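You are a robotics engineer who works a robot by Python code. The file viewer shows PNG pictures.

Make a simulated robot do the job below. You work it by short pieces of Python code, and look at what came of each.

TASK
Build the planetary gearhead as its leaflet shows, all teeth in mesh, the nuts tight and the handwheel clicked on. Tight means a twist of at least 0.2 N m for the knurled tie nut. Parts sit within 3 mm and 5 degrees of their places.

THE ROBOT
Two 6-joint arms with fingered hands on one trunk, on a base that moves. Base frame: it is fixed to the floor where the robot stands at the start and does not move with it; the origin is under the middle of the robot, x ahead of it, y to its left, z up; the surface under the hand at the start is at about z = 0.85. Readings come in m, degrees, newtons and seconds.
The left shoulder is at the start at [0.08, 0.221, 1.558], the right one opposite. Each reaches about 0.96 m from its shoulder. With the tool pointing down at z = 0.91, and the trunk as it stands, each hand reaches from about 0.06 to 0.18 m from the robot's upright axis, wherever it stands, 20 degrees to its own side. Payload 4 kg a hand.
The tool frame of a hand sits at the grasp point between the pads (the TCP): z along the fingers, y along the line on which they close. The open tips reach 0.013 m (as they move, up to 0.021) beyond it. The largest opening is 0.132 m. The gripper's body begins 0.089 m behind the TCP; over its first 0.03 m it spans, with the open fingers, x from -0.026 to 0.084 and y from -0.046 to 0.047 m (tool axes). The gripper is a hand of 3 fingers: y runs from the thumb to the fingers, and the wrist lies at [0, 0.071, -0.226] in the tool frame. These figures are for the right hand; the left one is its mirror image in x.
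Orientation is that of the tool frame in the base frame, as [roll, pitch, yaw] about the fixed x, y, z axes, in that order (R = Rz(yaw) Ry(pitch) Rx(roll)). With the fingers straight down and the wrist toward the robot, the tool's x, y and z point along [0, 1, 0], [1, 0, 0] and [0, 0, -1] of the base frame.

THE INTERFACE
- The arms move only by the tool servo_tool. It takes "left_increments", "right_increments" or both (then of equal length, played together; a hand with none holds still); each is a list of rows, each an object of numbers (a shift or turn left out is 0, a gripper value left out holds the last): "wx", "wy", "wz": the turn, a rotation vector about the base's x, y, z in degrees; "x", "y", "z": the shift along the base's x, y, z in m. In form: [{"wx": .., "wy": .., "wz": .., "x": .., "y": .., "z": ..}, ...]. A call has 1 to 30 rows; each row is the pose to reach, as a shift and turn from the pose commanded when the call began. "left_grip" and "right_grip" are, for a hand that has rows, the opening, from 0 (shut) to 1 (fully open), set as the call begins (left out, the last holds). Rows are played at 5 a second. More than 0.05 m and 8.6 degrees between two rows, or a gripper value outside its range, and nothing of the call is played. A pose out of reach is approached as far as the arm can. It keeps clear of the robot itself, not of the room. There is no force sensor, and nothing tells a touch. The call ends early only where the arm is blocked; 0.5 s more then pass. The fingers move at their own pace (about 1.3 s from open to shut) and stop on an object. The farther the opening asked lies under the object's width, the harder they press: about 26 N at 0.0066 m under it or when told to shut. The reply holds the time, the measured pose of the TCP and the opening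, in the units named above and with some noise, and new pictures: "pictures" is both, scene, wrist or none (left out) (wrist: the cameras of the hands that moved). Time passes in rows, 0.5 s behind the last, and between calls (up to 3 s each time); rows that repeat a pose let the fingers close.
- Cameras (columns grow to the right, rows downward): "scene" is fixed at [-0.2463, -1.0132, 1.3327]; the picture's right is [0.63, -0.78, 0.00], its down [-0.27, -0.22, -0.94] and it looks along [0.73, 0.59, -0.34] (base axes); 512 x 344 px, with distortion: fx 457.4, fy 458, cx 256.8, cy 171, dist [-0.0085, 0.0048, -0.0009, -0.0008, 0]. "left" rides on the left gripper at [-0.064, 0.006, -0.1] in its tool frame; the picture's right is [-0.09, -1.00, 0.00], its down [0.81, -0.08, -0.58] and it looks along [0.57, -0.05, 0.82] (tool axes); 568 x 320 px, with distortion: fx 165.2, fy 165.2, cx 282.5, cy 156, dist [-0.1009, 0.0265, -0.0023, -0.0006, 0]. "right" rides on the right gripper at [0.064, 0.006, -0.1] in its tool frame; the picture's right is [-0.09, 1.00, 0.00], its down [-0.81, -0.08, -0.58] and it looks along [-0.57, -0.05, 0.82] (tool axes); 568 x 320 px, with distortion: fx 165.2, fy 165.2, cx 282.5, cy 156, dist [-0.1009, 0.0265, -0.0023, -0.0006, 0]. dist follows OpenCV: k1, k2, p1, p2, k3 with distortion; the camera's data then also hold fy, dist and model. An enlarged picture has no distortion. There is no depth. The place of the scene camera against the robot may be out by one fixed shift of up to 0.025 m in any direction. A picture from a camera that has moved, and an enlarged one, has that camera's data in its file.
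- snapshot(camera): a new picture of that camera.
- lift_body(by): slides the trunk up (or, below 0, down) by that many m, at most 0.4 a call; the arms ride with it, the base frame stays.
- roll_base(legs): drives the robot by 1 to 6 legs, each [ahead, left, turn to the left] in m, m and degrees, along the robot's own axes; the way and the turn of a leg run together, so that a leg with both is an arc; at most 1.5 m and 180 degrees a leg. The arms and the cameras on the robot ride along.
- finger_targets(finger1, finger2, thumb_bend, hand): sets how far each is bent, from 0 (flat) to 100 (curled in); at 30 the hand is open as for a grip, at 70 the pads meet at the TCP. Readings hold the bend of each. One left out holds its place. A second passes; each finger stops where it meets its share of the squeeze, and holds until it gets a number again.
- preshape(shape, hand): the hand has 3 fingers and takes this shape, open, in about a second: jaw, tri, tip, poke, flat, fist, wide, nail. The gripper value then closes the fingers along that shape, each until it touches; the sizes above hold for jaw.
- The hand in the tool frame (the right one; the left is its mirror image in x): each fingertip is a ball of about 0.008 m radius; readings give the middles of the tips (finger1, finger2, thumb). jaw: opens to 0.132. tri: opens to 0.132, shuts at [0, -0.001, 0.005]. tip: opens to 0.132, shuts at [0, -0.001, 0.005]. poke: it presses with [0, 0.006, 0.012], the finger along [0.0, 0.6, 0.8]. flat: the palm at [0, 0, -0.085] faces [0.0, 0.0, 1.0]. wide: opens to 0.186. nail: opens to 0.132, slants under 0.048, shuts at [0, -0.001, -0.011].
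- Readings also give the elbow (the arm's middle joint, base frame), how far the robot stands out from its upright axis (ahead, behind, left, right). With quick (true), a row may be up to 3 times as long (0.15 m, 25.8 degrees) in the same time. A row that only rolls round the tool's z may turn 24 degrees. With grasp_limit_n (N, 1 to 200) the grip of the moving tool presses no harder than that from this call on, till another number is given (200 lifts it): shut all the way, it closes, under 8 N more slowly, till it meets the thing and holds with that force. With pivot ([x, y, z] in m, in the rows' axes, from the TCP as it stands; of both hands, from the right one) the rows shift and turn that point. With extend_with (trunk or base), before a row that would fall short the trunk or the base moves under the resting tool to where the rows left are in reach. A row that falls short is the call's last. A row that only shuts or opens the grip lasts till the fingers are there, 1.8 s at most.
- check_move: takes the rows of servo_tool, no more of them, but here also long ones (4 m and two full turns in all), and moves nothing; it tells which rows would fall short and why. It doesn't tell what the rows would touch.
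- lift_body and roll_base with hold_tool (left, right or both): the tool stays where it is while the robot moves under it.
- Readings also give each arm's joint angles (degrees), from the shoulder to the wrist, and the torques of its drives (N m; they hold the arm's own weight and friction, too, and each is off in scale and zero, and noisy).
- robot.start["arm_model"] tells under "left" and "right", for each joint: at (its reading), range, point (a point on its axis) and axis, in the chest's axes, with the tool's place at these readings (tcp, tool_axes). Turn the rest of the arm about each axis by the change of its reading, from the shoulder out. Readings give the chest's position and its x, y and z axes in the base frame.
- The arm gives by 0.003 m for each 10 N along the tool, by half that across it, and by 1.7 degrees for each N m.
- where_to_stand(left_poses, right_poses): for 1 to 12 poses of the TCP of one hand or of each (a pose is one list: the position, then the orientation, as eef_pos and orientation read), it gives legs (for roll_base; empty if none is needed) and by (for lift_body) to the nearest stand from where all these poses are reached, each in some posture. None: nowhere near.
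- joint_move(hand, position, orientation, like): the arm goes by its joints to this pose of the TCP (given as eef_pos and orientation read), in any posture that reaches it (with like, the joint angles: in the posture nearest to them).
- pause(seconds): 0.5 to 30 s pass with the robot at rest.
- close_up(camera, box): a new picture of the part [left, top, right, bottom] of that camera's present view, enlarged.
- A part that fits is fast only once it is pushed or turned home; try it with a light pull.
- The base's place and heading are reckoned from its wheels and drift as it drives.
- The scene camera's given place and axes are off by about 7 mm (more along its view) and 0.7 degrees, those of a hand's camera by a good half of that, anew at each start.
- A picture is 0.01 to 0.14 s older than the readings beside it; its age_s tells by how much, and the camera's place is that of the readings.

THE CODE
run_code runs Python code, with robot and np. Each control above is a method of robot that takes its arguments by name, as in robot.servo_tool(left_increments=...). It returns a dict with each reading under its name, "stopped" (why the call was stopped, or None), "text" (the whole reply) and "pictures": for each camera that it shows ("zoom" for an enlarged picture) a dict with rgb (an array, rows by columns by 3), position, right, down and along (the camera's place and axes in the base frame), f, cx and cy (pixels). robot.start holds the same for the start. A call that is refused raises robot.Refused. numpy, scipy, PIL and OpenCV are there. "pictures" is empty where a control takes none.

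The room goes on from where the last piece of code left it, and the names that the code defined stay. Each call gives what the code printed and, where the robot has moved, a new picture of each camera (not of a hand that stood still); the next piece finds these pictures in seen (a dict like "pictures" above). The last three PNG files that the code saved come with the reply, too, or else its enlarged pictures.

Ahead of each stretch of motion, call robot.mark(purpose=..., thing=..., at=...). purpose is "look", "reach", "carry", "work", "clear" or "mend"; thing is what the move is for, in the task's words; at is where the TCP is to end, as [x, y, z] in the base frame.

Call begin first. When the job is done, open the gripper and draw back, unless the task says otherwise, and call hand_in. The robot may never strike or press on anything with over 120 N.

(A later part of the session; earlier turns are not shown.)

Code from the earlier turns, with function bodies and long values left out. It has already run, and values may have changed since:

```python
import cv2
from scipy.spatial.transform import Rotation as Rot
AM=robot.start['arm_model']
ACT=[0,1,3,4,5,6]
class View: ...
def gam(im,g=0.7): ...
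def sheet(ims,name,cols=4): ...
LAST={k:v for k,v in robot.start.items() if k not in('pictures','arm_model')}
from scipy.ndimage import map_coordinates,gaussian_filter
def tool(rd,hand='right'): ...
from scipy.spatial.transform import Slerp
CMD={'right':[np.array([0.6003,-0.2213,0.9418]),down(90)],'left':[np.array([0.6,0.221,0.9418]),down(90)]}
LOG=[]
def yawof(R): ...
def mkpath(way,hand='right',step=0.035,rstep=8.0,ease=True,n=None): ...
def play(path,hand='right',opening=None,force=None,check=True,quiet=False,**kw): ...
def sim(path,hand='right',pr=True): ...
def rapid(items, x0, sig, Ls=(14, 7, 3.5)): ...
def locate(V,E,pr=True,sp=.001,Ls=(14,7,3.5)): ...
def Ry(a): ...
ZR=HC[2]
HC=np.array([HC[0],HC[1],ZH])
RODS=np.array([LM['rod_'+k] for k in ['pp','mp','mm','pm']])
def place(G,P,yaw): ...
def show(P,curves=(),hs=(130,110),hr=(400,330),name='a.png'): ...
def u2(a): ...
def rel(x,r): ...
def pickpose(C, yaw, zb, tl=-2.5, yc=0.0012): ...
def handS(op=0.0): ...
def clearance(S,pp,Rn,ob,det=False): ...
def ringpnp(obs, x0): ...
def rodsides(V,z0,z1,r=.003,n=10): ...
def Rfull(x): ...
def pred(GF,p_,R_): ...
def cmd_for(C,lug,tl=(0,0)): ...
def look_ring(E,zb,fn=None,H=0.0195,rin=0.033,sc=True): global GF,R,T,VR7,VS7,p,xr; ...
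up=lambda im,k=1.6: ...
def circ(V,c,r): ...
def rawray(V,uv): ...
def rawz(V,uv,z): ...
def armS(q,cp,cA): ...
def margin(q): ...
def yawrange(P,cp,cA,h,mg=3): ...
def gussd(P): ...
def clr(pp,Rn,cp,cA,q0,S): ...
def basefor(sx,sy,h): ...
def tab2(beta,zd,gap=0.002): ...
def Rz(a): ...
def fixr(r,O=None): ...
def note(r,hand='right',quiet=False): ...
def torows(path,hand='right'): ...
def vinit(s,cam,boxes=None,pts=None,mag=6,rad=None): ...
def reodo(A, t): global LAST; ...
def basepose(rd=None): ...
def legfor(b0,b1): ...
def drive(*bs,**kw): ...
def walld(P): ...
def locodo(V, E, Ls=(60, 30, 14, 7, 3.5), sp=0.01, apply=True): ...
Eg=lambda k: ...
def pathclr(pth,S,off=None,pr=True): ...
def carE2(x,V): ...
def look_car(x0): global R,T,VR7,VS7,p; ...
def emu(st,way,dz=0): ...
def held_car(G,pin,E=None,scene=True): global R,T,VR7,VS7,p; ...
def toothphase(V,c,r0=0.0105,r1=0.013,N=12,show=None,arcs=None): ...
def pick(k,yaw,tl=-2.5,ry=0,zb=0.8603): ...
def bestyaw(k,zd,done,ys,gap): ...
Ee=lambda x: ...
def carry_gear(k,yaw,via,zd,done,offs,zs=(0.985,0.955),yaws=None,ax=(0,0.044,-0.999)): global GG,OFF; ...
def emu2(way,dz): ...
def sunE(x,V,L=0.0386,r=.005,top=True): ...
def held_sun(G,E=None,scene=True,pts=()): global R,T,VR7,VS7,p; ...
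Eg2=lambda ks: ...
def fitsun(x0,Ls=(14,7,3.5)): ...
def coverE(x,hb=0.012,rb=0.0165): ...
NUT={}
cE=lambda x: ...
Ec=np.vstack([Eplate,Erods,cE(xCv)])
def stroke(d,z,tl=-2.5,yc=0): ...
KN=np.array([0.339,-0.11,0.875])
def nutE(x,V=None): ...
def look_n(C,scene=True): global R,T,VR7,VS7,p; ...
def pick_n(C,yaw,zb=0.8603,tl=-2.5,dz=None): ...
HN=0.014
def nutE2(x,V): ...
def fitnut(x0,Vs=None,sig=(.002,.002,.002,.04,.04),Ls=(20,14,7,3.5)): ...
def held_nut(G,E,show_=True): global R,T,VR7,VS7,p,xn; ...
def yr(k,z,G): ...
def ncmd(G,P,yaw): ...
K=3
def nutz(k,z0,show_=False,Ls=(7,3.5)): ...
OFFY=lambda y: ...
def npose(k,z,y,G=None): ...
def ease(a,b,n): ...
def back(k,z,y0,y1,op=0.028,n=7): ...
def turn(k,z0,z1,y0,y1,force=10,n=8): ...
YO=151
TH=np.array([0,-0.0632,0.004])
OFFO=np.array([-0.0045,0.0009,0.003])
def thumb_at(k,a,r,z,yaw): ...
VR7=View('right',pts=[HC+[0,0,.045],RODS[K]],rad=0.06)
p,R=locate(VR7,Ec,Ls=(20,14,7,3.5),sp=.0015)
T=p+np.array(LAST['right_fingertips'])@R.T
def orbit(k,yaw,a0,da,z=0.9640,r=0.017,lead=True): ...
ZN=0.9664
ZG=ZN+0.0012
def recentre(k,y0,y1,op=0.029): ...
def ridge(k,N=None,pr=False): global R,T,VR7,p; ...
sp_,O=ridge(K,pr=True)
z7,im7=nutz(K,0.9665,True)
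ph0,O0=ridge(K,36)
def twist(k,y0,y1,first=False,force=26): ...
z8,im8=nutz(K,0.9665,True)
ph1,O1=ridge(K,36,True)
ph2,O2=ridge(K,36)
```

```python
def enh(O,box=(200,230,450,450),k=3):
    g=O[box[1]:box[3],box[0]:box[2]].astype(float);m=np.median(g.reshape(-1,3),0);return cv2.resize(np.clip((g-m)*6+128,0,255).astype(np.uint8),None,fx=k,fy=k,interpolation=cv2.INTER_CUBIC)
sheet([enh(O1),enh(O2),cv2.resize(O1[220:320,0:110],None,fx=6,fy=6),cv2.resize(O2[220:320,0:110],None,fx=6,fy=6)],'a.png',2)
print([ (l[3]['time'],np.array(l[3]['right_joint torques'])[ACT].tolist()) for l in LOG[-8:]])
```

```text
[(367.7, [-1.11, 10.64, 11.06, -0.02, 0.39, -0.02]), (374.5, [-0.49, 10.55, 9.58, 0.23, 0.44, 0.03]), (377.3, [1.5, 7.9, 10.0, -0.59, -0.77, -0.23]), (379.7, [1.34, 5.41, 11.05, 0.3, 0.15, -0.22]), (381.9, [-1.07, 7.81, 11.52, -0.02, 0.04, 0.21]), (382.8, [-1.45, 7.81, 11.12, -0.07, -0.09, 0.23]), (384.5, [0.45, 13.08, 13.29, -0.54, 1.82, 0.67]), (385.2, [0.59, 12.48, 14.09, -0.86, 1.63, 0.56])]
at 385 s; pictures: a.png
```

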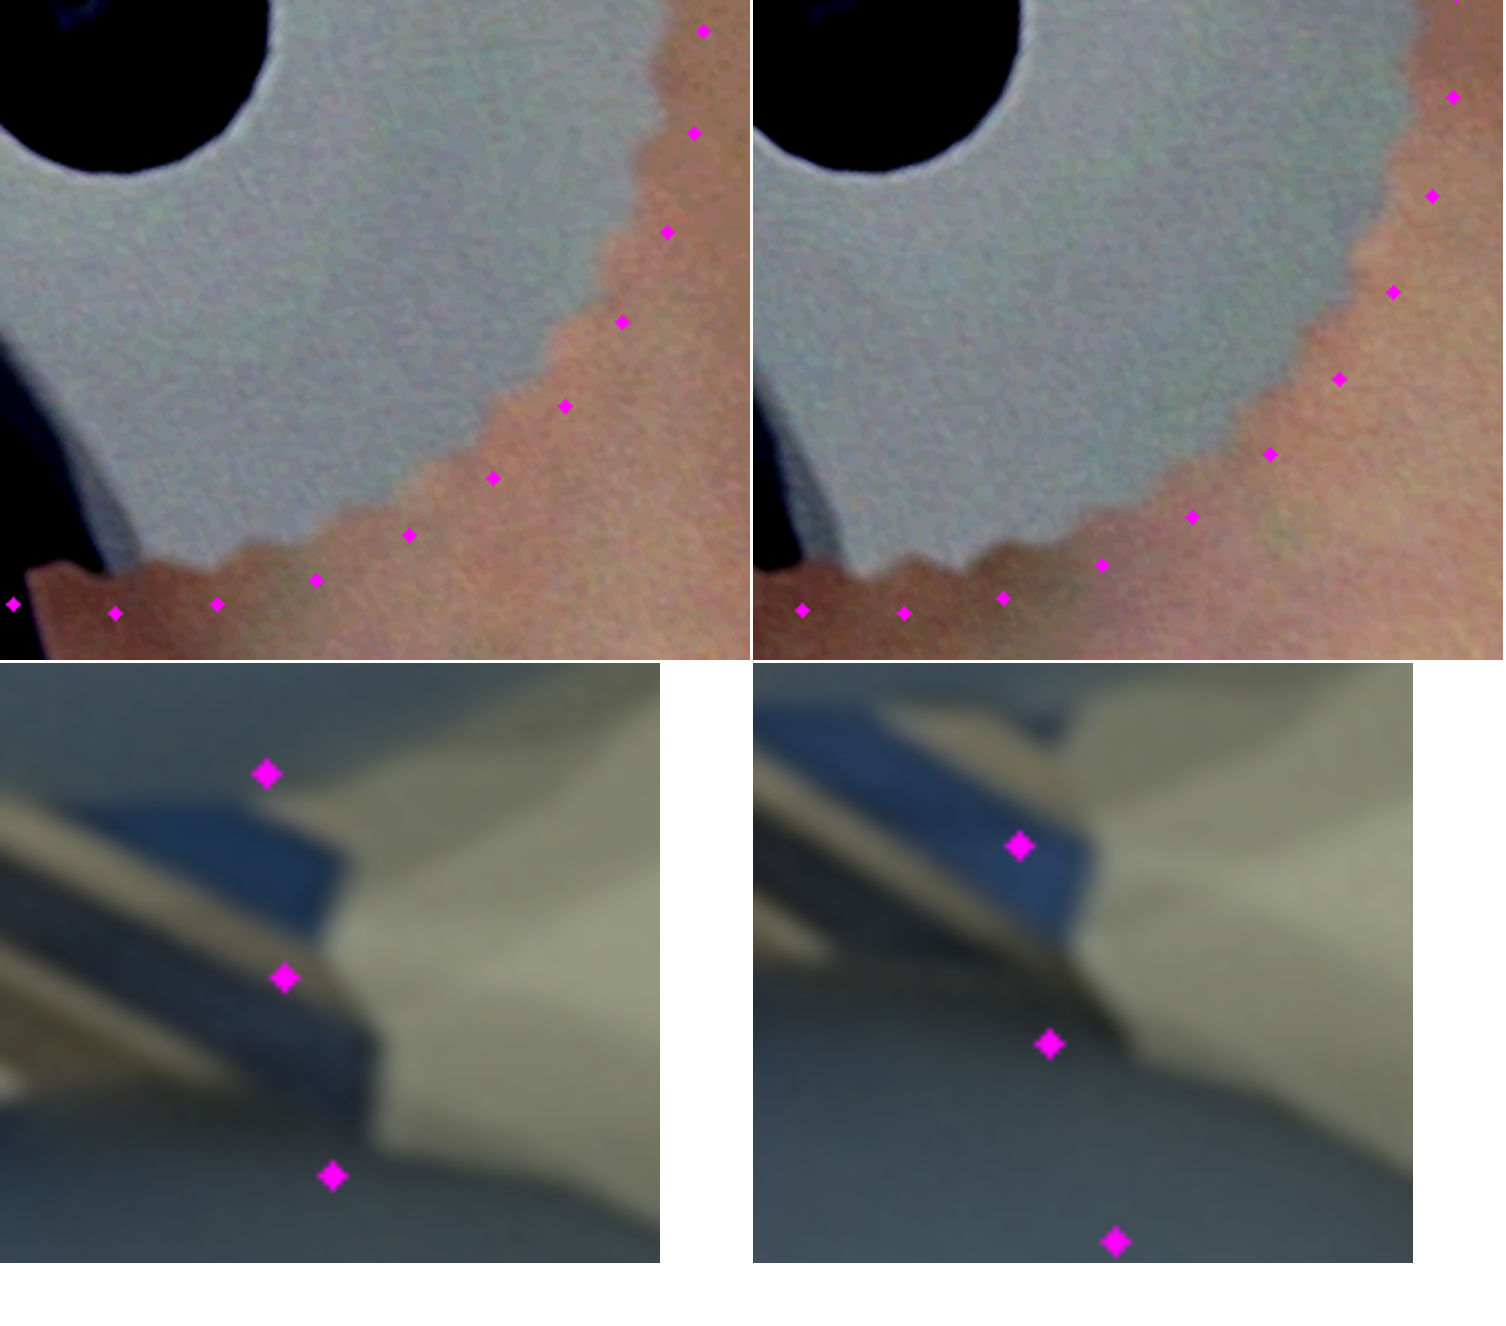

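```python
def jac(rd,P0):
    m=AM['right'];q=rd['right_joint angles'];R_=np.eye(3);t=np.zeros(3);C=np.array(rd['chest axes']).T;J=[]
    for i in range(7):
        a=np.array(m['axis'][i],float);pt=np.array(m['point'][i],float)
        if np.linalg.norm(a)<.5: continue
        aw=C@R_@a/np.linalg.norm(a);pw_=np.array(rd['chest position'])+C@(R_@pt+t);J.append(np.r_[np.cross(aw,P0-pw_),aw])
        Ri=Rot.from_rotvec(a/np.linalg.norm(a)*np.radians(q[i]-m['at'][i])).as_matrix();t=t+R_@(pt-Ri@pt);R_=R_@Ri
    return np.array(J)
# gravity model fitted on all readings in free air
def greg(rd):
    m=AM['right'];q=rd['right_joint angles'];R_=np.eye(3);t=np.zeros(3);fr=[];ax=[]
    for i in range(7):
        a=np.array(m['axis'][i],float);pt=np.array(m['point'][i],float)
        if np.linalg.norm(a)<.5: continue
        ax.append((R_@a/np.linalg.norm(a),R_@pt+t));Ri=Rot.from_rotvec(a/np.linalg.norm(a)*np.radians(q[i]-m['at'][i])).as_matrix();t=t+R_@(pt-Ri@pt);R_=R_@Ri;fr.append((R_.copy(),t.copy()))
    g=np.array([0,0,1.]);rows=[]
    for j,(a,pt) in enumerate(ax):
        r=[1.]
        for l in range(j,6): r+=[a@np.cross(fr[l][1]-pt,g)]+[a@np.cross(fr[l][0][:,k],g) for k in range(3)]
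        rows.append(r)
    return rows
FL=[l[3] for l in LOG if l[0]=='right' and l[3]['time']<349];GRr=[greg(r) for r in FL];GM=[];SD=[]
for j in range(6):
    X=np.array([g[j] for g in GRr]);y=np.array([np.array(r['right_joint torques'])[ACT][j] for r in FL]);w=np.ones(len(y))
    for it in range(6):
        b=np.linalg.solve((X*w[:,None]).T@X+1e-4*np.eye(X.shape[1]),(X*w[:,None]).T@y);e=y-X@b;s=1.48*np.median(abs(e));w=1/(1+(e/2/s)**2)
    GM.append(b);SD.append(s)
SD=np.array(SD);print(len(FL),SD.round(2))
def wrench(rds,P0):
    J=np.vstack([jac(r,P0) for r in rds]);d=np.concatenate([np.array(r['right_joint torques'])[ACT]-np.array([np.dot(g,b) for g,b in zip(greg(r),GM)]) for r in rds]);W=np.tile(1/SD**2,len(rds))
    H=(J*W[:,None]).T@J+np.diag(1/np.array([50,50,50,.25,.25,2])**2);w=np.linalg.solve(H,(J*W[:,None]).T@d);return w.round(2),np.sqrt(np.diag(np.linalg.inv(H))).round(2)
Pn=np.r_[RODS[K][:2],ZN-0.004]
for sl in (slice(-4,-2),slice(-2,None),slice(-5,-4)): print(wrench([l[3] for l in LOG[sl]],Pn))
```

```text
172 [0.63 0.58 0.73 0.17 0.11 0.07]
(array([ 1.33,  3.41,  2.74, -0.3 ,  0.04, -0.32]), array([1.01, 0.9 , 1.26, 0.2 , 0.21, 0.09]))
(array([ 7.5 , -2.75,  0.97,  0.02, -0.38,  0.23]), array([0.93, 0.85, 1.08, 0.19, 0.22, 0.08]))
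(array([-0.23, -0.15, -0.14,  0.16, -0.15,  0.16]), array([1.26, 1.06, 1.86, 0.22, 0.22, 0.13]))
at 385 s; pictures: none, as the robot has not moved
```

```python
for l in LOG[-12:]:
    r=l[3];d=np.array(r['right_joint torques'])[ACT]-np.array([np.dot(g,b) for g,b in zip(greg(r),GM)]);J=jac(r,Pn);p_,R_=tool(r)
    print(r['time'],'dtau',d.round(2),'w',np.linalg.solve(J,d).round(2),'err',((p_-l[1])*1e3).round(1),np.degrees(Rot.from_matrix(R_@l[2].T).as_rotvec()).round(2))
print(J.round(3))
```

```text
354.1 dtau [ 2.13 -0.19 -0.68 -0.81  0.09  0.2 ] w [ 0.82 -5.54 -2.1   0.4   0.37 -0.15] err [-3.6  2.3  4.6] [-0.62 -0.07  0.21]
357.2 dtau [ 0.84 -0.18  0.76  0.13  0.06 -0.02] w [-3.13 -2.14  2.11  0.66 -0.7   0.32] err [-5.2  0.6  4.2] [-0.18 -0.4   0.32]
360.0 dtau [ 1.75  0.16  1.01 -0.92  0.27  0.32] w [-3.45 -3.98  2.41  0.11 -0.95  0.14] err [-4.4  1.5  3.7] [-0.6   0.43  0.01]
364.6 dtau [-1.19  1.04 -0.21  0.28  0.26  0.07] w [ 3.69  2.88 -1.73 -0.6   0.63 -0.32] err [-5.3  0.9  4.7] [-0.44  0.24  0.21]
367.7 dtau [-1.55  2.11  1.62  0.36  0.97  0.17] w [ 0.87  2.88  1.84 -0.07 -0.84  0.37] err [-6.   1.8  2.9] [-0.43  0.47 -0.14]
374.5 dtau [-0.93  1.99  0.13  0.61  1.02  0.22] w [ 5.7   1.7  -3.13 -0.17  0.39 -0.37] err [-6.6  0.3  4.4] [-0.56  0.43 -0.14]
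377.3 dtau [ 1.05 -0.57  0.39 -0.16 -0.23 -0.04] w [-3.17 -2.11  1.98  0.52 -0.58  0.11] err [-3.9  0.9  4. ] [-0.26  0.15  0.26]
379.7 dtau [ 0.81 -0.39  0.39  0.29  0.09 -0.03] w [-2.83 -2.54  0.99  0.86 -0.74  0.47] err [-4.3  1.   3.3] [ 0.04 -0.41  0.22]
381.9 dtau [-1.56  1.58  1.29  0.33  0.2   0.4 ] w [ 1.63  4.68  2.78 -0.68  0.09 -0.39] err [-5.5  0.3  3.6] [-0.3  -0.63  0.51]
382.8 dtau [-1.93  1.42  0.88  0.32  0.1   0.42] w [ 2.42  5.77  1.74 -0.97  0.28 -0.51] err [-5.7  0.4  3.6] [-0.33 -0.38  0.51]
384.5 dtau [-0.01  5.37  3.4  -0.1   2.3   0.86] w [ 4.55 -2.49  2.87  0.24 -1.27  0.41] err [-9.1  2.3  1.3] [-0.52  0.4   0.82]
385.2 dtau [ 0.13  4.6   4.28 -0.45  2.14  0.75] w [-0.43 -2.1   6.31  0.02 -2.23  0.7 ] err [-9.3  2.6  1.2] [-0.35  0.26  0.72]
[[-0.118 -0.375 -0.001  0.003  0.001 -1.   ]
 [ 0.613 -0.097  0.391 -0.155 -0.988 -0.001]
 [ 0.245 -0.039  0.333 -0.155 -0.988 -0.001]
 [ 0.04   0.23  -0.058  0.985 -0.155  0.073]
 [ 0.218 -0.051 -0.006 -0.167 -0.786  0.595]
 [ 0.082 -0.052  0.006 -0.285 -0.539 -0.792]]
at 385 s; pictures: none, as the robot has not moved
```

```python
def leave_nut(k,y):
    robot.mark(purpose='clear',thing='knurled tie nut',at=[float(RODS[k][0]),float(RODS[k][1]),0.998])
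    c,Rc=CMD['right'];play([(c,Rc),(c+[0,0,.006],Rc),(c+[0,0,.018],Rc),(c+[0,0,.034],Rc)],opening=0.032,force=8)
def approach_n(C,yaw,via,OFFp,tl=-2.5):
    pp,Rn=pickpose(C,yaw,0.880,tl);pp=pp-OFFp
    W=via+[(pp+[0,0,0.035],Rn,.03),(pp+[0,0,0.01],Rn,0.015),(pp,Rn,0.006)];pth=mkpath(W);sim(pth)
    ck=robot.check_move(right_increments=torows(pth+[(pp-[0,0,.021],Rn)]))['text'];assert 'fall short' not in ck,ck
    robot.mark(purpose='reach',thing='knurled tie nut',at=[float(C[0]),float(C[1]),0.864])
    play(pth);look_n(C);show(C+[0,0,.005],[nutE(np.r_[C,0,0])],hs=(170,130),hr=(400,300))
leave_nut(K,151)
z9,im9=nutz(3,0.9663,True);print(z9);sheet([im9],'b.png')
for k in NUT: NUT[k][2]=0.8651
approach_n(NUT[1],186,[((0.385,-0.31,1.005),165),((0.29,-0.215,0.99),184)],np.array([-0.004,0.001,0.003]))
```

```text
t387.4 pos [ 0.4181 -0.3553  1.002 ] yaw 151.1 err mm [-4.6  0.9  4.1] deg [-0.3 -0.   0.3] open 0.0333 q [  24.    3.   97.  -38. -109.  -80.] tq [ 1.4  8.9  9.5 -0.5 -0.5 -0.2] chest 1.5835000000000001 
0.9663486820189305
n 14 min [ -17.  -23.   98.  -41. -109.  -86.    0.] max [ 21.3   2.  115.6 -33.3 -95.6 -62.1   0. ]
t390.6 pos [ 0.2369 -0.1781  0.8853] yaw 186.1 err mm [-4.1  2.1  4.8] deg [-0.6 -0.2  0.1] open 0.0332 q [-19. -23. 101. -33. -96. -61.] tq [ 1.5  1.9  7.9 -0.5 -0.6 -0.2] chest 1.5819000000000003 
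inl 0.70 d [ 0.1  0.8 -1. ] true [ 0.2362 -0.1791  0.883 ] true-cmd [-4.8  1.1  2.4] nut in tool [-0.8  0.6 17.9] tips over table [27.6 27.8 27. ]
at 391 s; pictures: scene, right, b.png, a.png
```

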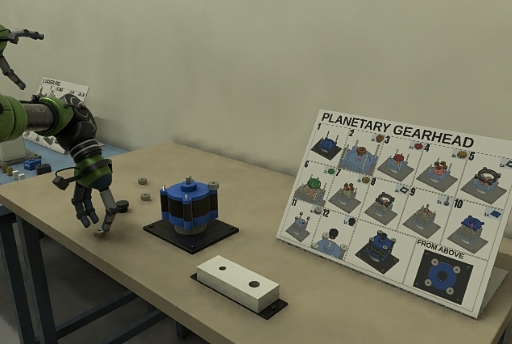

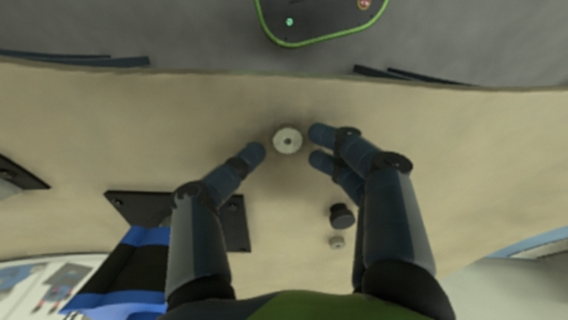

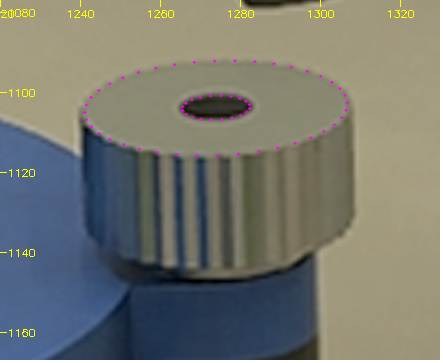

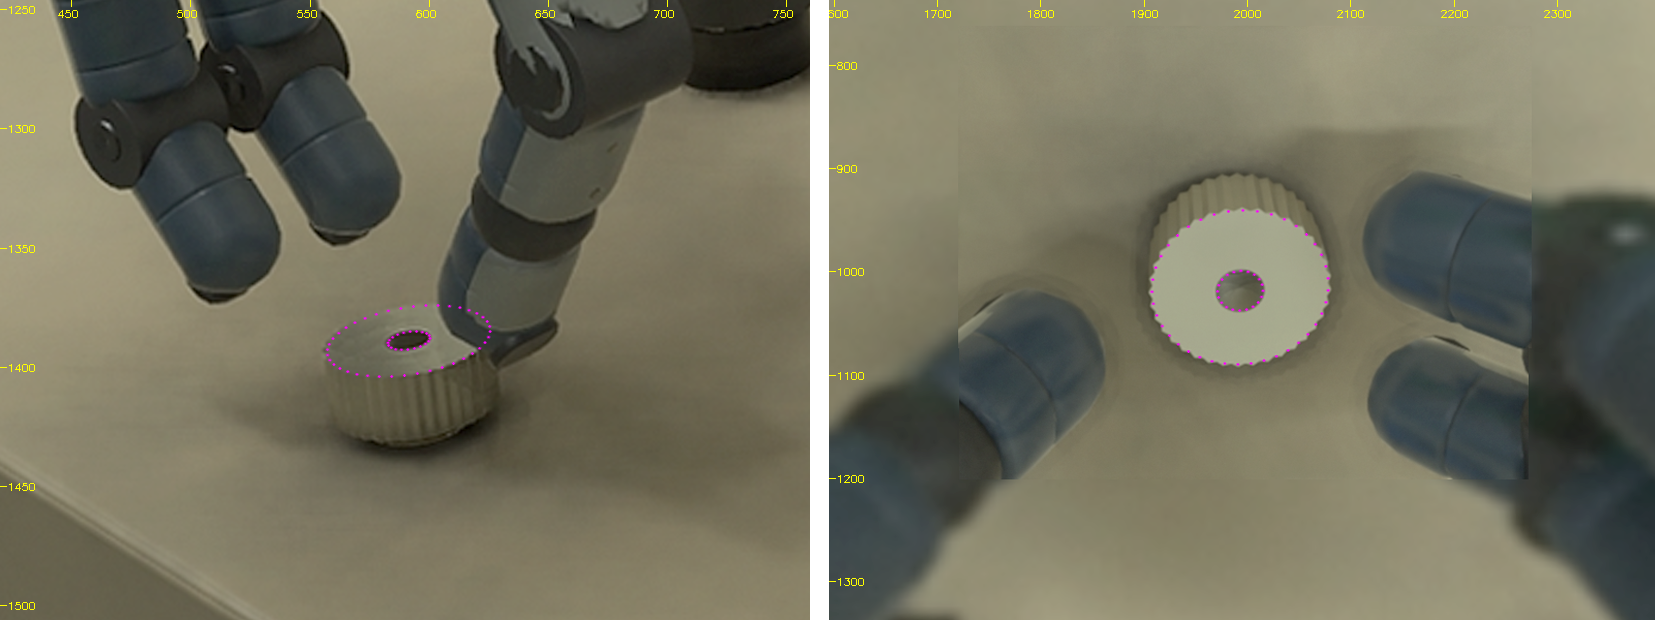

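```python
import inspect
look_n(NUT[1]);show(NUT[1]+[0,0,.005],[nutE(np.r_[NUT[1],0,0])],hs=(170,130),hr=(400,300))
print(TH,OFFO,KN)
```

```text
inl 0.70 d [ 0.1  0.8 -1. ] true [ 0.2362 -0.1791  0.883 ] true-cmd [-4.8  1.1  2.4] nut in tool [-0.8  0.6 17.9] tips over table [27.6 27.8 27. ]
[ 0.     -0.0632  0.004 ] [-0.0045  0.0009  0.003 ] [ 0.339 -0.11   0.875]
at 391 s; pictures: a.png
```

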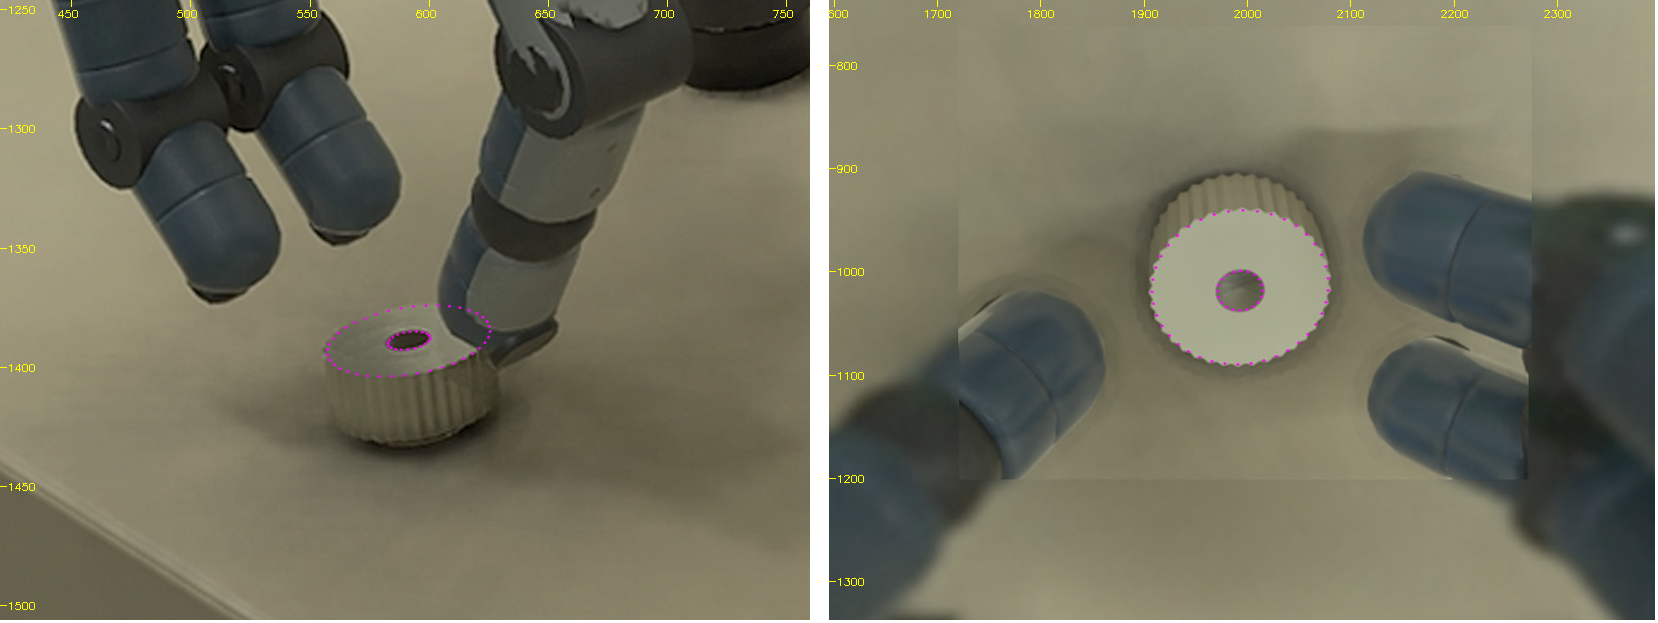

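```python
robot.mark(purpose='reach',thing='knurled tie nut',at=[float(NUT[1][0]),float(NUT[1][1]),0.864])
pick_n(NUT[1],186,dz=0.003)
look_n(NUT[1]);show(NUT[1],[nutE(np.r_[NUT[1],0,0])],hs=(170,130),hr=(400,300))
xn,fr=fitnut(np.r_[NUT[1],0,0]);print(xn,fr);GN=rel(xn,12)
```

```text
t392.2 pos [ 0.237  -0.1775  0.8654] yaw 186.1 err mm [-4.6  1.6  4.5] deg [-0.6 -0.2  0.1] open 0.0333 q [-19. -21.  96. -33. -94. -59.] tq [-0.5  2.1  8.2 -0.2 -0.8 -0.1] chest 1.5819000000000003 
t393.7 pos [ 0.237  -0.1775  0.8655] yaw 186.1 err mm [-4.6  1.6  4.6] deg [-0.6 -0.2  0.1] open 0.0158 q [-19. -21.  96. -33. -94. -59.] tq [ 0.5  1.1  7.9  0.  -0.6 -0.3] chest 1.5819000000000003 
[[0.0119, 0.0151, 0.0051], [-0.012, 0.0166, 0.0049], [0.0003, -0.0165, 0.0044]] [66.0, 64.0, 65.0]
inl 0.57 d [-0.6 -2.1 -0.8] true [ 0.2364 -0.1793  0.8634] true-cmd [-5.2 -0.2  2.5] nut in tool [-0.5  1.5 -1.6] tips over table [7.6 7.9 7.3]
[ 0.2358 -0.1778  0.8663 -0.0243 -0.0115] 0.6794871794871795
in tool [ 0.45  1.67 -2.88] [ 0.009  0.059 -0.998] tips radial/above [(6.0, -7.1), (7.7, -7.0), (5.7, -8.3)]
at 394 s; pictures: scene, right, a.png
```

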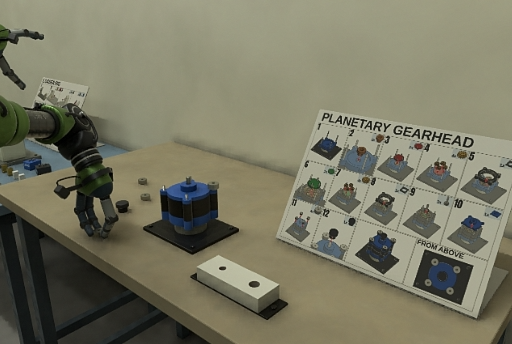

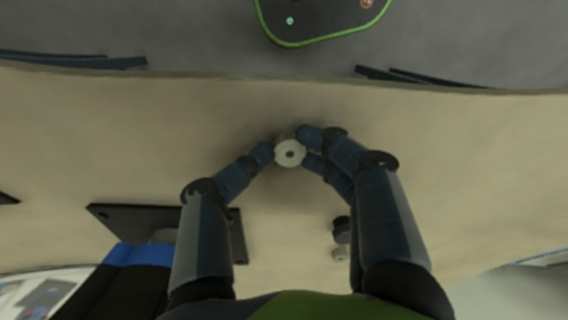

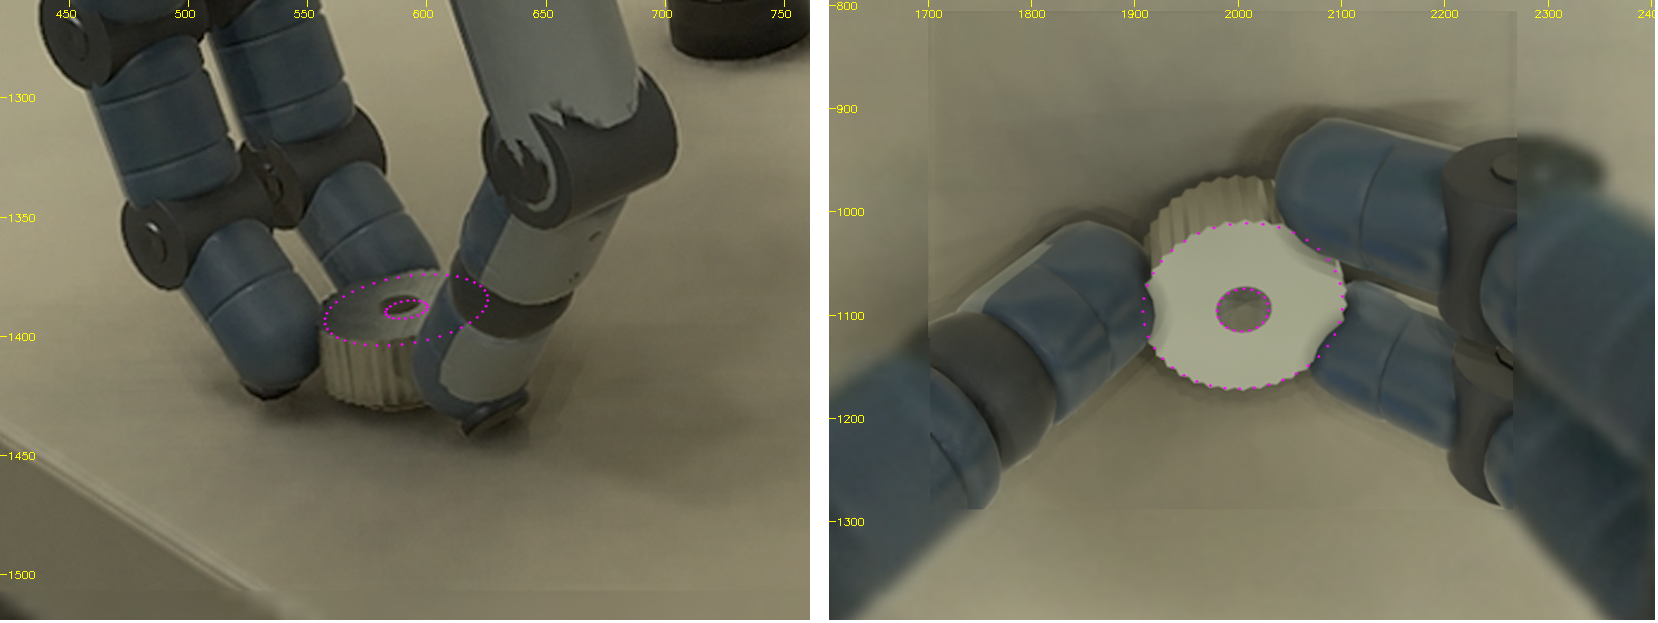

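```python
K=2;Y0=238
pp,Rn=place(GN,np.r_[RODS[K][:2],ZR+HN+0.0035],Y0);pp=pp-OFFY(Y0);c=CMD['right'][0]
W=[(c+[0,0,.012],None,0.012),(c+[0.003,-0.008,.06],192,.04),(np.array([0.275,-0.25,0.975]),215,0.045),(pp+[-0.012,0.012,0.018],Rn,0.035),(pp+[0,0,0.007],Rn,0.012),(pp,Rn,0.005)]
pth=mkpath(W);Q=sim(pth)
for P_,R_ in pth: print(P_.round(3),round(yawof(R_)))
print(robot.check_move(right_increments=torows(pth))['text'][:300])
```

```text
n 13 min [ -18.  -29.   96.  -40.  -98. -164.    0.] max [ 32.5 -16.7 120.5 -10.1 -60.6 -61.    0. ]
[ 0.242 -0.179  0.866] 186
[ 0.242 -0.181  0.891] 189
[ 0.246 -0.19   0.927] 194
[ 0.253 -0.207  0.949] 201
[ 0.265 -0.231  0.966] 209
[ 0.278 -0.255  0.977] 216
[ 0.297 -0.285  0.985] 223
[ 0.319 -0.317  0.991] 230
[ 0.336 -0.339  0.994] 237
[ 0.346 -0.349  0.99 ] 238
[ 0.35  -0.353  0.982] 238
[ 0.35  -0.353  0.978] 238
[ 0.35  -0.353  0.976] 238
right hand would fall short: row 8 (row 8: the arm would meet the robot's body; short by 0.016 m and 3.0 degrees; another posture of the arm reaches the last pose; with extend_with the robot looks for a place from which the rows are in reach)
right fingertips at the last pose, as now bent (base fram
at 394 s; pictures: scene
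```

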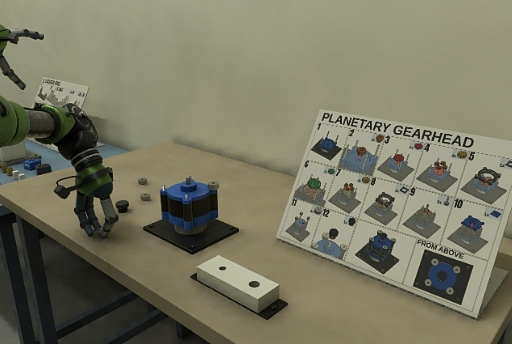

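```python
for Y0 in (238,235,232,229,226):
    pp,Rn=place(GN,np.r_[RODS[K][:2],ZR+HN+0.0035],Y0);pp=pp-OFFY(Y0);c=CMD['right'][0]
    Rm=lambda y:place(GN,np.zeros(3),y)[1]
    W=[(c+[0,0,.012],None,0.012),(c+[0.003,-0.008,.06],Rm(190),.04),(np.array([0.28,-0.255,0.975]),Rm(205),0.045),(pp+[-0.012,0.012,0.016],Rm(Y0-12),0.035),(pp+[0,0,0.007],Rm(Y0-3),0.012),(pp,Rn,0.005)]
    pth=mkpath(W);Q=sim(pth)
    t=robot.check_move(right_increments=torows(pth))['text'];print(Y0,t[:130])
    if 'fall short' not in t: break
for P_,R_ in pth: print(P_.round(3),round(yawof(R_)))
```

```text
n 12 min [ -17.  -26.   96.  -37.  -97. -164.    0.] max [ 32.5 -16.6 118.8 -10.2 -60.6 -61.    0. ]
238 every row is in reach
right fingertips at the last pose, as now bent (base frame): [[0.324, -0.352, 0.975], [0.335, -0.33, 0.975],
[ 0.242 -0.179  0.865] 186
[ 0.242 -0.181  0.89 ] 188
[ 0.246 -0.19   0.928] 192
[ 0.261 -0.22   0.957] 198
[ 0.28  -0.255  0.975] 205
[ 0.299 -0.286  0.983] 211
[ 0.319 -0.316  0.989] 218
[ 0.336 -0.338  0.992] 224
[ 0.345 -0.349  0.989] 230
[ 0.35  -0.353  0.982] 235
[ 0.35  -0.353  0.978] 237
[ 0.35  -0.353  0.976] 238
at 394 s; pictures: scene
```

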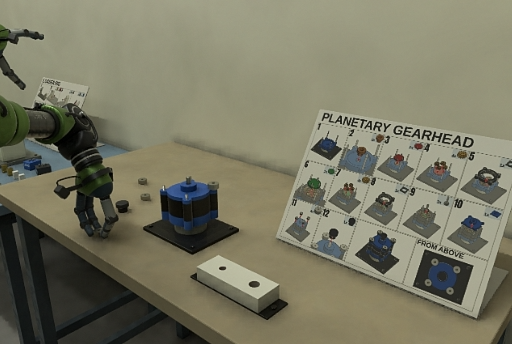

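```python
robot.mark(purpose='carry',thing='knurled tie nut',at=[float(RODS[K][0]),float(RODS[K][1]),0.967])
play(pth);GN=held_nut(GN,Ec);print('nut-rod',((xn[:3]-np.r_[RODS[K][:2],ZR+HN])*1e3).round(2))
```

```text
t396.8 pos [ 0.3464 -0.3527  0.9798] yaw 238.4 err mm [-3.8  0.6  4.2] deg [-0.  -0.4  0.3] open 0.0158 q [  33.  -18.  114.   -9.  -60. -165.] tq [ 0.1  3.2 11.1 -0.  -0.  -0.1] chest 1.5819000000000003 
locate inl 0.48 d [0.18 0.02 0.23] [-0.48  1.5  -0.32] true [ 0.3449 -0.3521  0.9788] yaw 238.43 true-cmd [-5.28  1.23  3.14]
nut [ 0.3439 -0.3505  0.98  ] [-1.8 -0.2] 0.65
in tool [-0.85  1.78 -1.1 ] [-0.021  0.072 -0.997] tips radial/above [(6.7, -5.5), (7.6, -5.9), (5.9, -6.0)]
nut-rod [0.49 1.12 2.26]
at 397 s; pictures: scene, right, a.png
```

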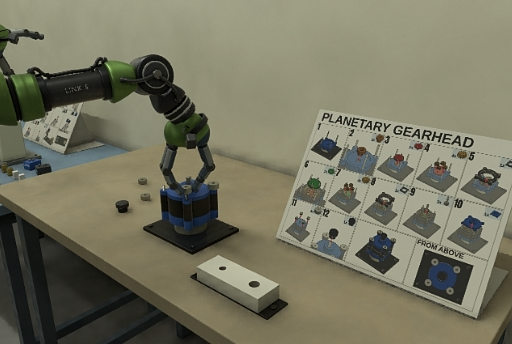

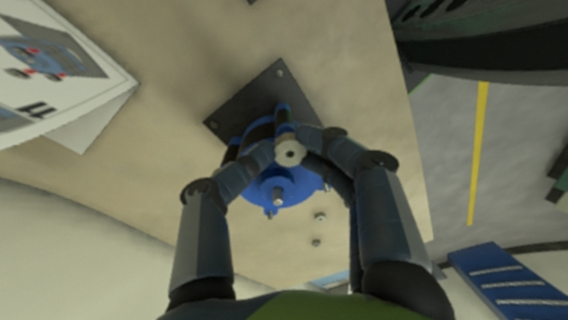

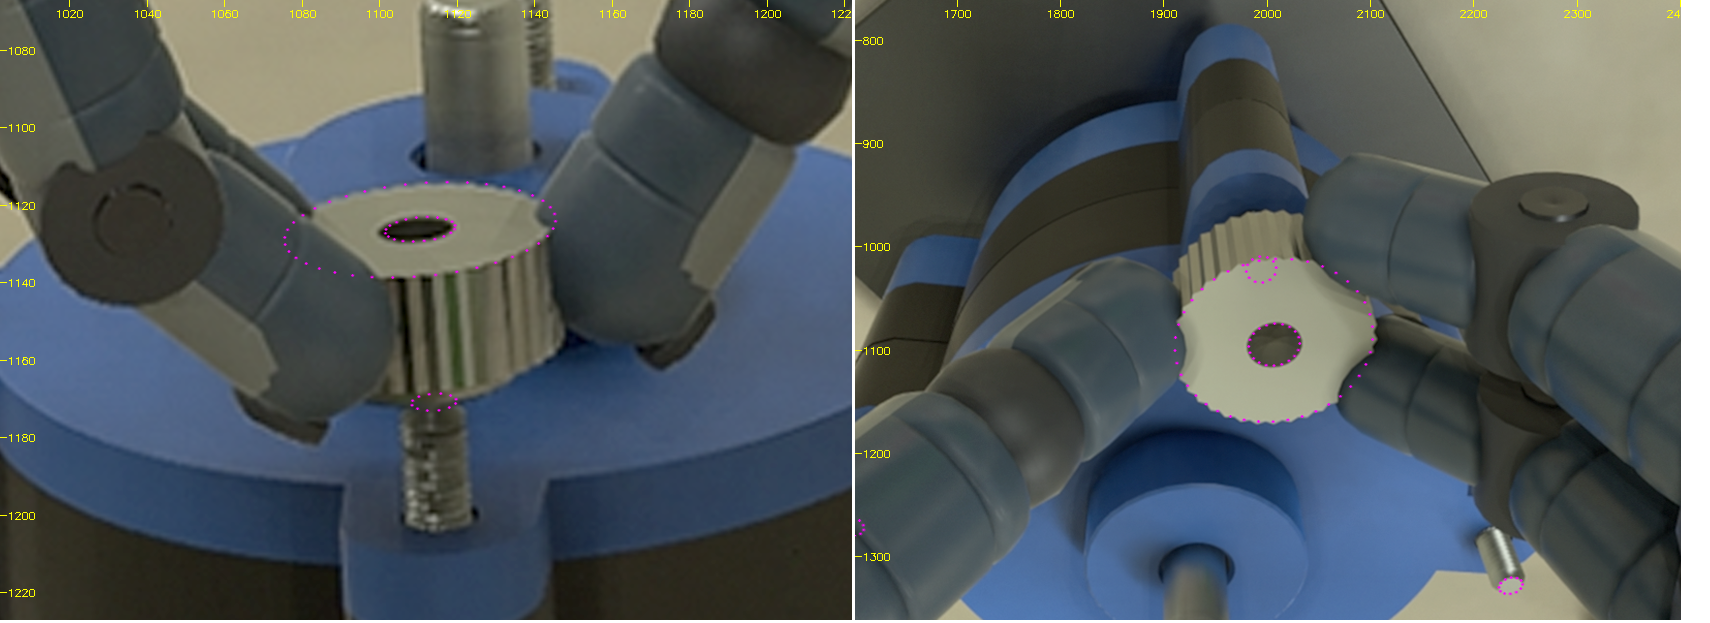

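```python
a=ncmd(GN,np.r_[RODS[K][:2],ZR+HN+0.0012],238);b=ncmd(GN,np.r_[RODS[K][:2],0.9695],238)
print(a[0]-CMD['right'][0],np.degrees(Rot.from_matrix(a[1]@CMD['right'][1].T).as_rotvec()))
play([a,(a[0]*.75+b[0]*.25,a[1]),(a[0]*.45+b[0]*.55,a[1]),(a[0]*.18+b[0]*.82,a[1]),b])
GN=held_nut(GN,Ec);print('nut-rod',((xn[:3]-np.r_[RODS[K][:2],ZN])*1e3).round(2))
```

```text
[-0.0005 -0.0011 -0.0011] [ 1.8056  0.2027 -0.4816]
t398.0 pos [ 0.3459 -0.353   0.9696] yaw 237.8 err mm [-3.8  1.4  4.5] deg [-0.1 -0.5  0.2] open 0.0159 q [  35.  -18.  112.   -7.  -59. -166.] tq [-0.4  4.  10.1  0.1  0.2 -0.1] chest 1.5819000000000003 
locate inl 0.49 d [ 0.18 -0.02  0.04] [-0.51 -1.08 -0.2 ] true [ 0.3438 -0.3529  0.9692] yaw 237.69 true-cmd [-5.81  1.48  4.1 ]
nut [ 0.343  -0.352   0.9709] [ 1.  -0.7] 0.7
in tool [-0.37  1.35 -1.57] [ 0.002  0.072 -0.997] tips radial/above [(5.5, -6.1), (7.3, -5.9), (5.9, -7.1)]
nut-rod [-0.39 -0.41  4.48]
at 398 s; pictures: scene, right, a.png
```

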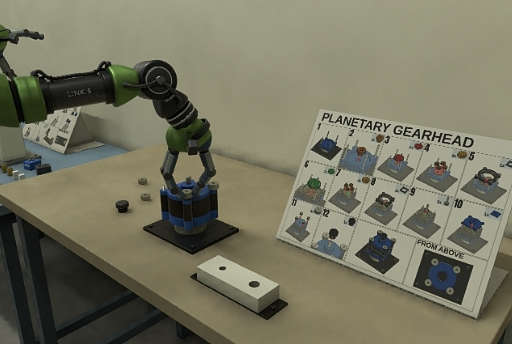

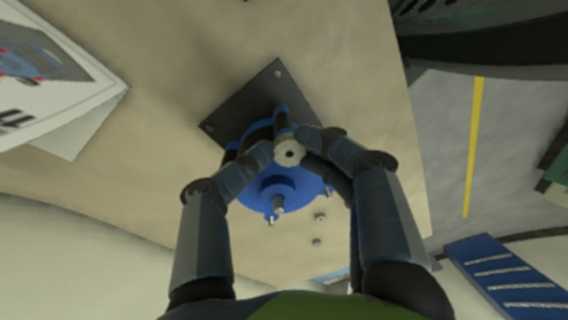

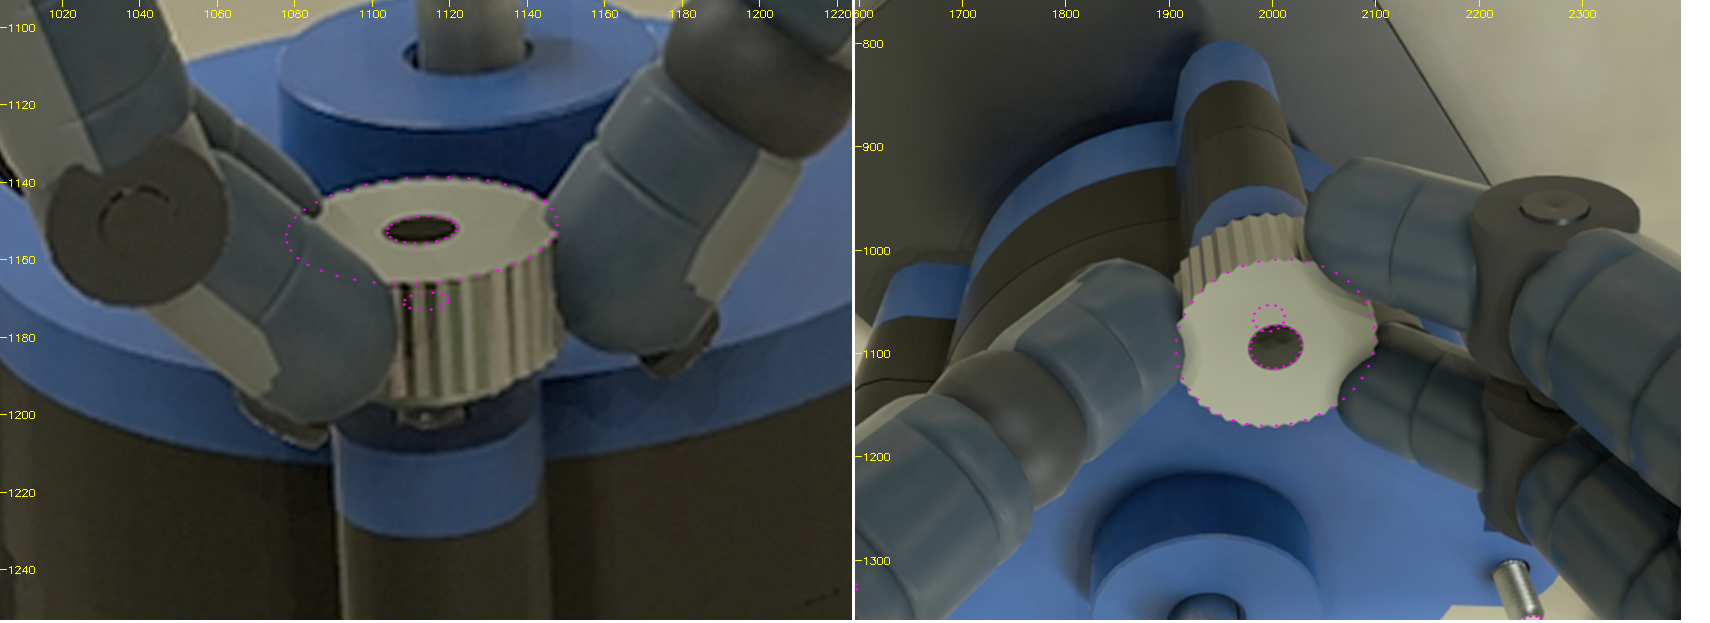

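```python
def orbclr(k,yaw,done):
    S=handS(0.107*500-8.3)
    ob=[(HC[:2],0.0178,0.9664),(HC[:2],0.005,0.9826),(HC[:2],0.0,0.9),(HC[:2],0.0,0.9)]+[(RODS[j][:2],0.012 if j in done else 0.003,0.9664 if j in done else ZR) for j in range(4) if j!=k]
    m=[];pth=orbit(k,yaw,yaw+90,360)
    for P_,R_ in pth: m.append(clearance(S,P_+OFFO,R_,ob,True))
    Q=sim(pth,pr=False);return np.array(m).min(0).round(1),Q.min(0).round(0),Q.max(0).round(0)
for y in range(140,240,10): print(y,*orbclr(2,y,[3]))
print(robot.start['arm_model']['right'])
```

```text
140 [11.3 -9.1] [  14.   -2.   90.  -35. -118.  -64.    0.] [  19.    4.   96.  -34. -115.  -59.    0.]
150 [12.2  2. ] [  12.   -4.   93.  -38. -114.  -71.    0.] [  17.    1.   99.  -36. -111.  -66.    0.]
160 [11.4 20.6] [  10.   -7.   96.  -39. -109.  -78.    0.] [  15.   -2.  102.  -38. -106.  -73.    0.]
170 [11.1 21.7] [   9.  -11.  100.  -40. -104.  -85.    0.] [  15.   -6.  105.  -40. -100.  -81.    0.]
180 [11.6 21.9] [  8. -14. 103. -40. -98. -92.   0.] [ 14.  -9. 108. -40. -94. -87.   0.]
190 [11.9 22.9] [   8.  -18.  107.  -40.  -91. -100.    0.] [ 15. -13. 111. -39. -86. -95.   0.]
200 [11.1 30.2] [   8.  -21.  110.  -39.  -84. -109.    0.] [  16.  -16.  114.  -38.  -78. -102.    0.]
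210 [11.1 39. ] [  10.  -25.  112.  -37.  -76. -119.    0.] [  19.  -19.  116.  -34.  -70. -111.    0.]
220 [11.7 38.8] [  13.  -28.  114.  -33.  -67. -131.    0.] [  23.  -22.  118.  -29.  -63. -122.    0.]
230 [11.3 38.1] [  18.  -30.  116.  -27.  -59. -147.    0.] [  28.  -25.  119.  -21.  -55. -136.    0.]
{'at': [0.0, 38.75, 0.0, 37.33, 0.0, -115.94, 0.0], 'range': [[-107.0, 107.0], [-66.0, 124.0], [0.0, 0.0], [2.0, 147.0], [-164.0, 164.0], [-115.0, 115.0], [-172.0, 172.0]], 'point': [[0.074, -0.2208, 0.104], [0.0744, -0.2208, 0.0004], [0.1452, -0.2208, -0.0871], [0.3397, -0.2208, -0.2673], [0.437, -0.2208, -0.3301], [0.663, -0.2208, -0.3853], [0.6183, -0.2208, -0.4392]], 'axis': [[0.0036, 0.0, -1.0], [0.0, -1.0, 0.0], [0.0, 0.0, 0.0], [0.0, -1.0, 0.0], [0.9715, 0.0, -0.2371], [0.0, -1.0, 0.0001], [-0.6382, -0.0001, -0.7699]], 'slides': [False, False, False, False, False, False, False], 'tcp': [0.5936, -0.2209, -0.6113], 'tool_axes': [[0.0, 1.0, -0.0001], [1.0, 0.0, 0.0059], [0.0059, -0.0001, -1.0]]}
at 398 s; pictures: none, as the robot has not moved
```

```python
def openshift(k,yaw,start=None,z=0.9645):
    c,Rc=start or CMD['right'];e=thumb_at(k,yaw+90,0.025,z,yaw)
    return [(c+(e[0]-c)*s,Slerp([0,1],Rot.from_matrix([Rc,e[1]]))(s).as_matrix()) for s in (0.05,0.28,0.52,0.77,1)]
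print(CMD['right'][0],npose(K,0.969,238,GN)[0],npose(K,0.969,238)[0])
for y1 in (165,180,195,205):
    st=[npose(K,0.969,y,GN) for y in np.linspace(238,y1,4)[1:]]
    pth=st+openshift(K,y1,st[-1])+orbit(K,y1,y1+90,360,z=0.9645)
    print(y1,robot.check_move(right_increments=torows(pth))['text'][:200].split('\n')[0])
```

```text
[ 0.3496 -0.3544  0.9651] [ 0.3495 -0.3539  0.9647] [ 0.349  -0.3537  0.9653]
165 every row is in reach
180 every row is in reach
195 every row is in reach
205 every row is in reach
at 398 s; pictures: scene
```

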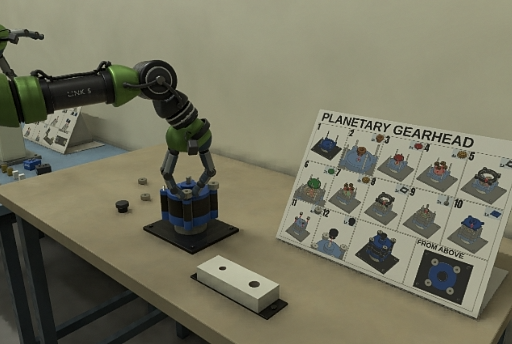

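```python
robot.mark(purpose='work',thing='knurled tie nut',at=[float(RODS[K][0]),float(RODS[K][1]),0.967])
ys=ease(238,204,5)
play([npose(K,0.9688-0.0002*(238-y)/34,y,GN) for y in ys],opening=0.0,force=10,quick=True)
GN=held_nut(GN,Ec);print('nut-rod',((xn[:3]-np.r_[RODS[K][:2],ZN])*1e3).round(2),nutz(K,0.9705))
```

```text
t399.5 pos [ 0.3435 -0.3527  0.9698] yaw 204.3 err mm [-4.1  1.5  5.5] deg [-0.3 -0.4  0.5] open 0.0159 q [  28.  -16.  110.  -29.  -73. -124.] tq [-0.7  3.3  8.   0.1 -0.3 -0. ] chest 1.5819000000000003 
locate inl 0.44 d [-0.09 -0.07  0.18] [0.11 0.87 0.68] true [ 0.3431 -0.3527  0.9685] yaw 204.19 true-cmd [-4.44  1.51  4.12]
nut [ 0.3434 -0.3516  0.9705] [-0.  -1.2] 0.6
in tool [-0.67  0.95 -1.96] [ 0.017  0.071 -0.997] tips radial/above [(5.9, -5.0), (7.4, -6.5), (5.5, -7.4)]
nut-rod [ 0.02 -0.04  4.07] 0.9704685034754155
at 399 s; pictures: scene, right, a.png
```

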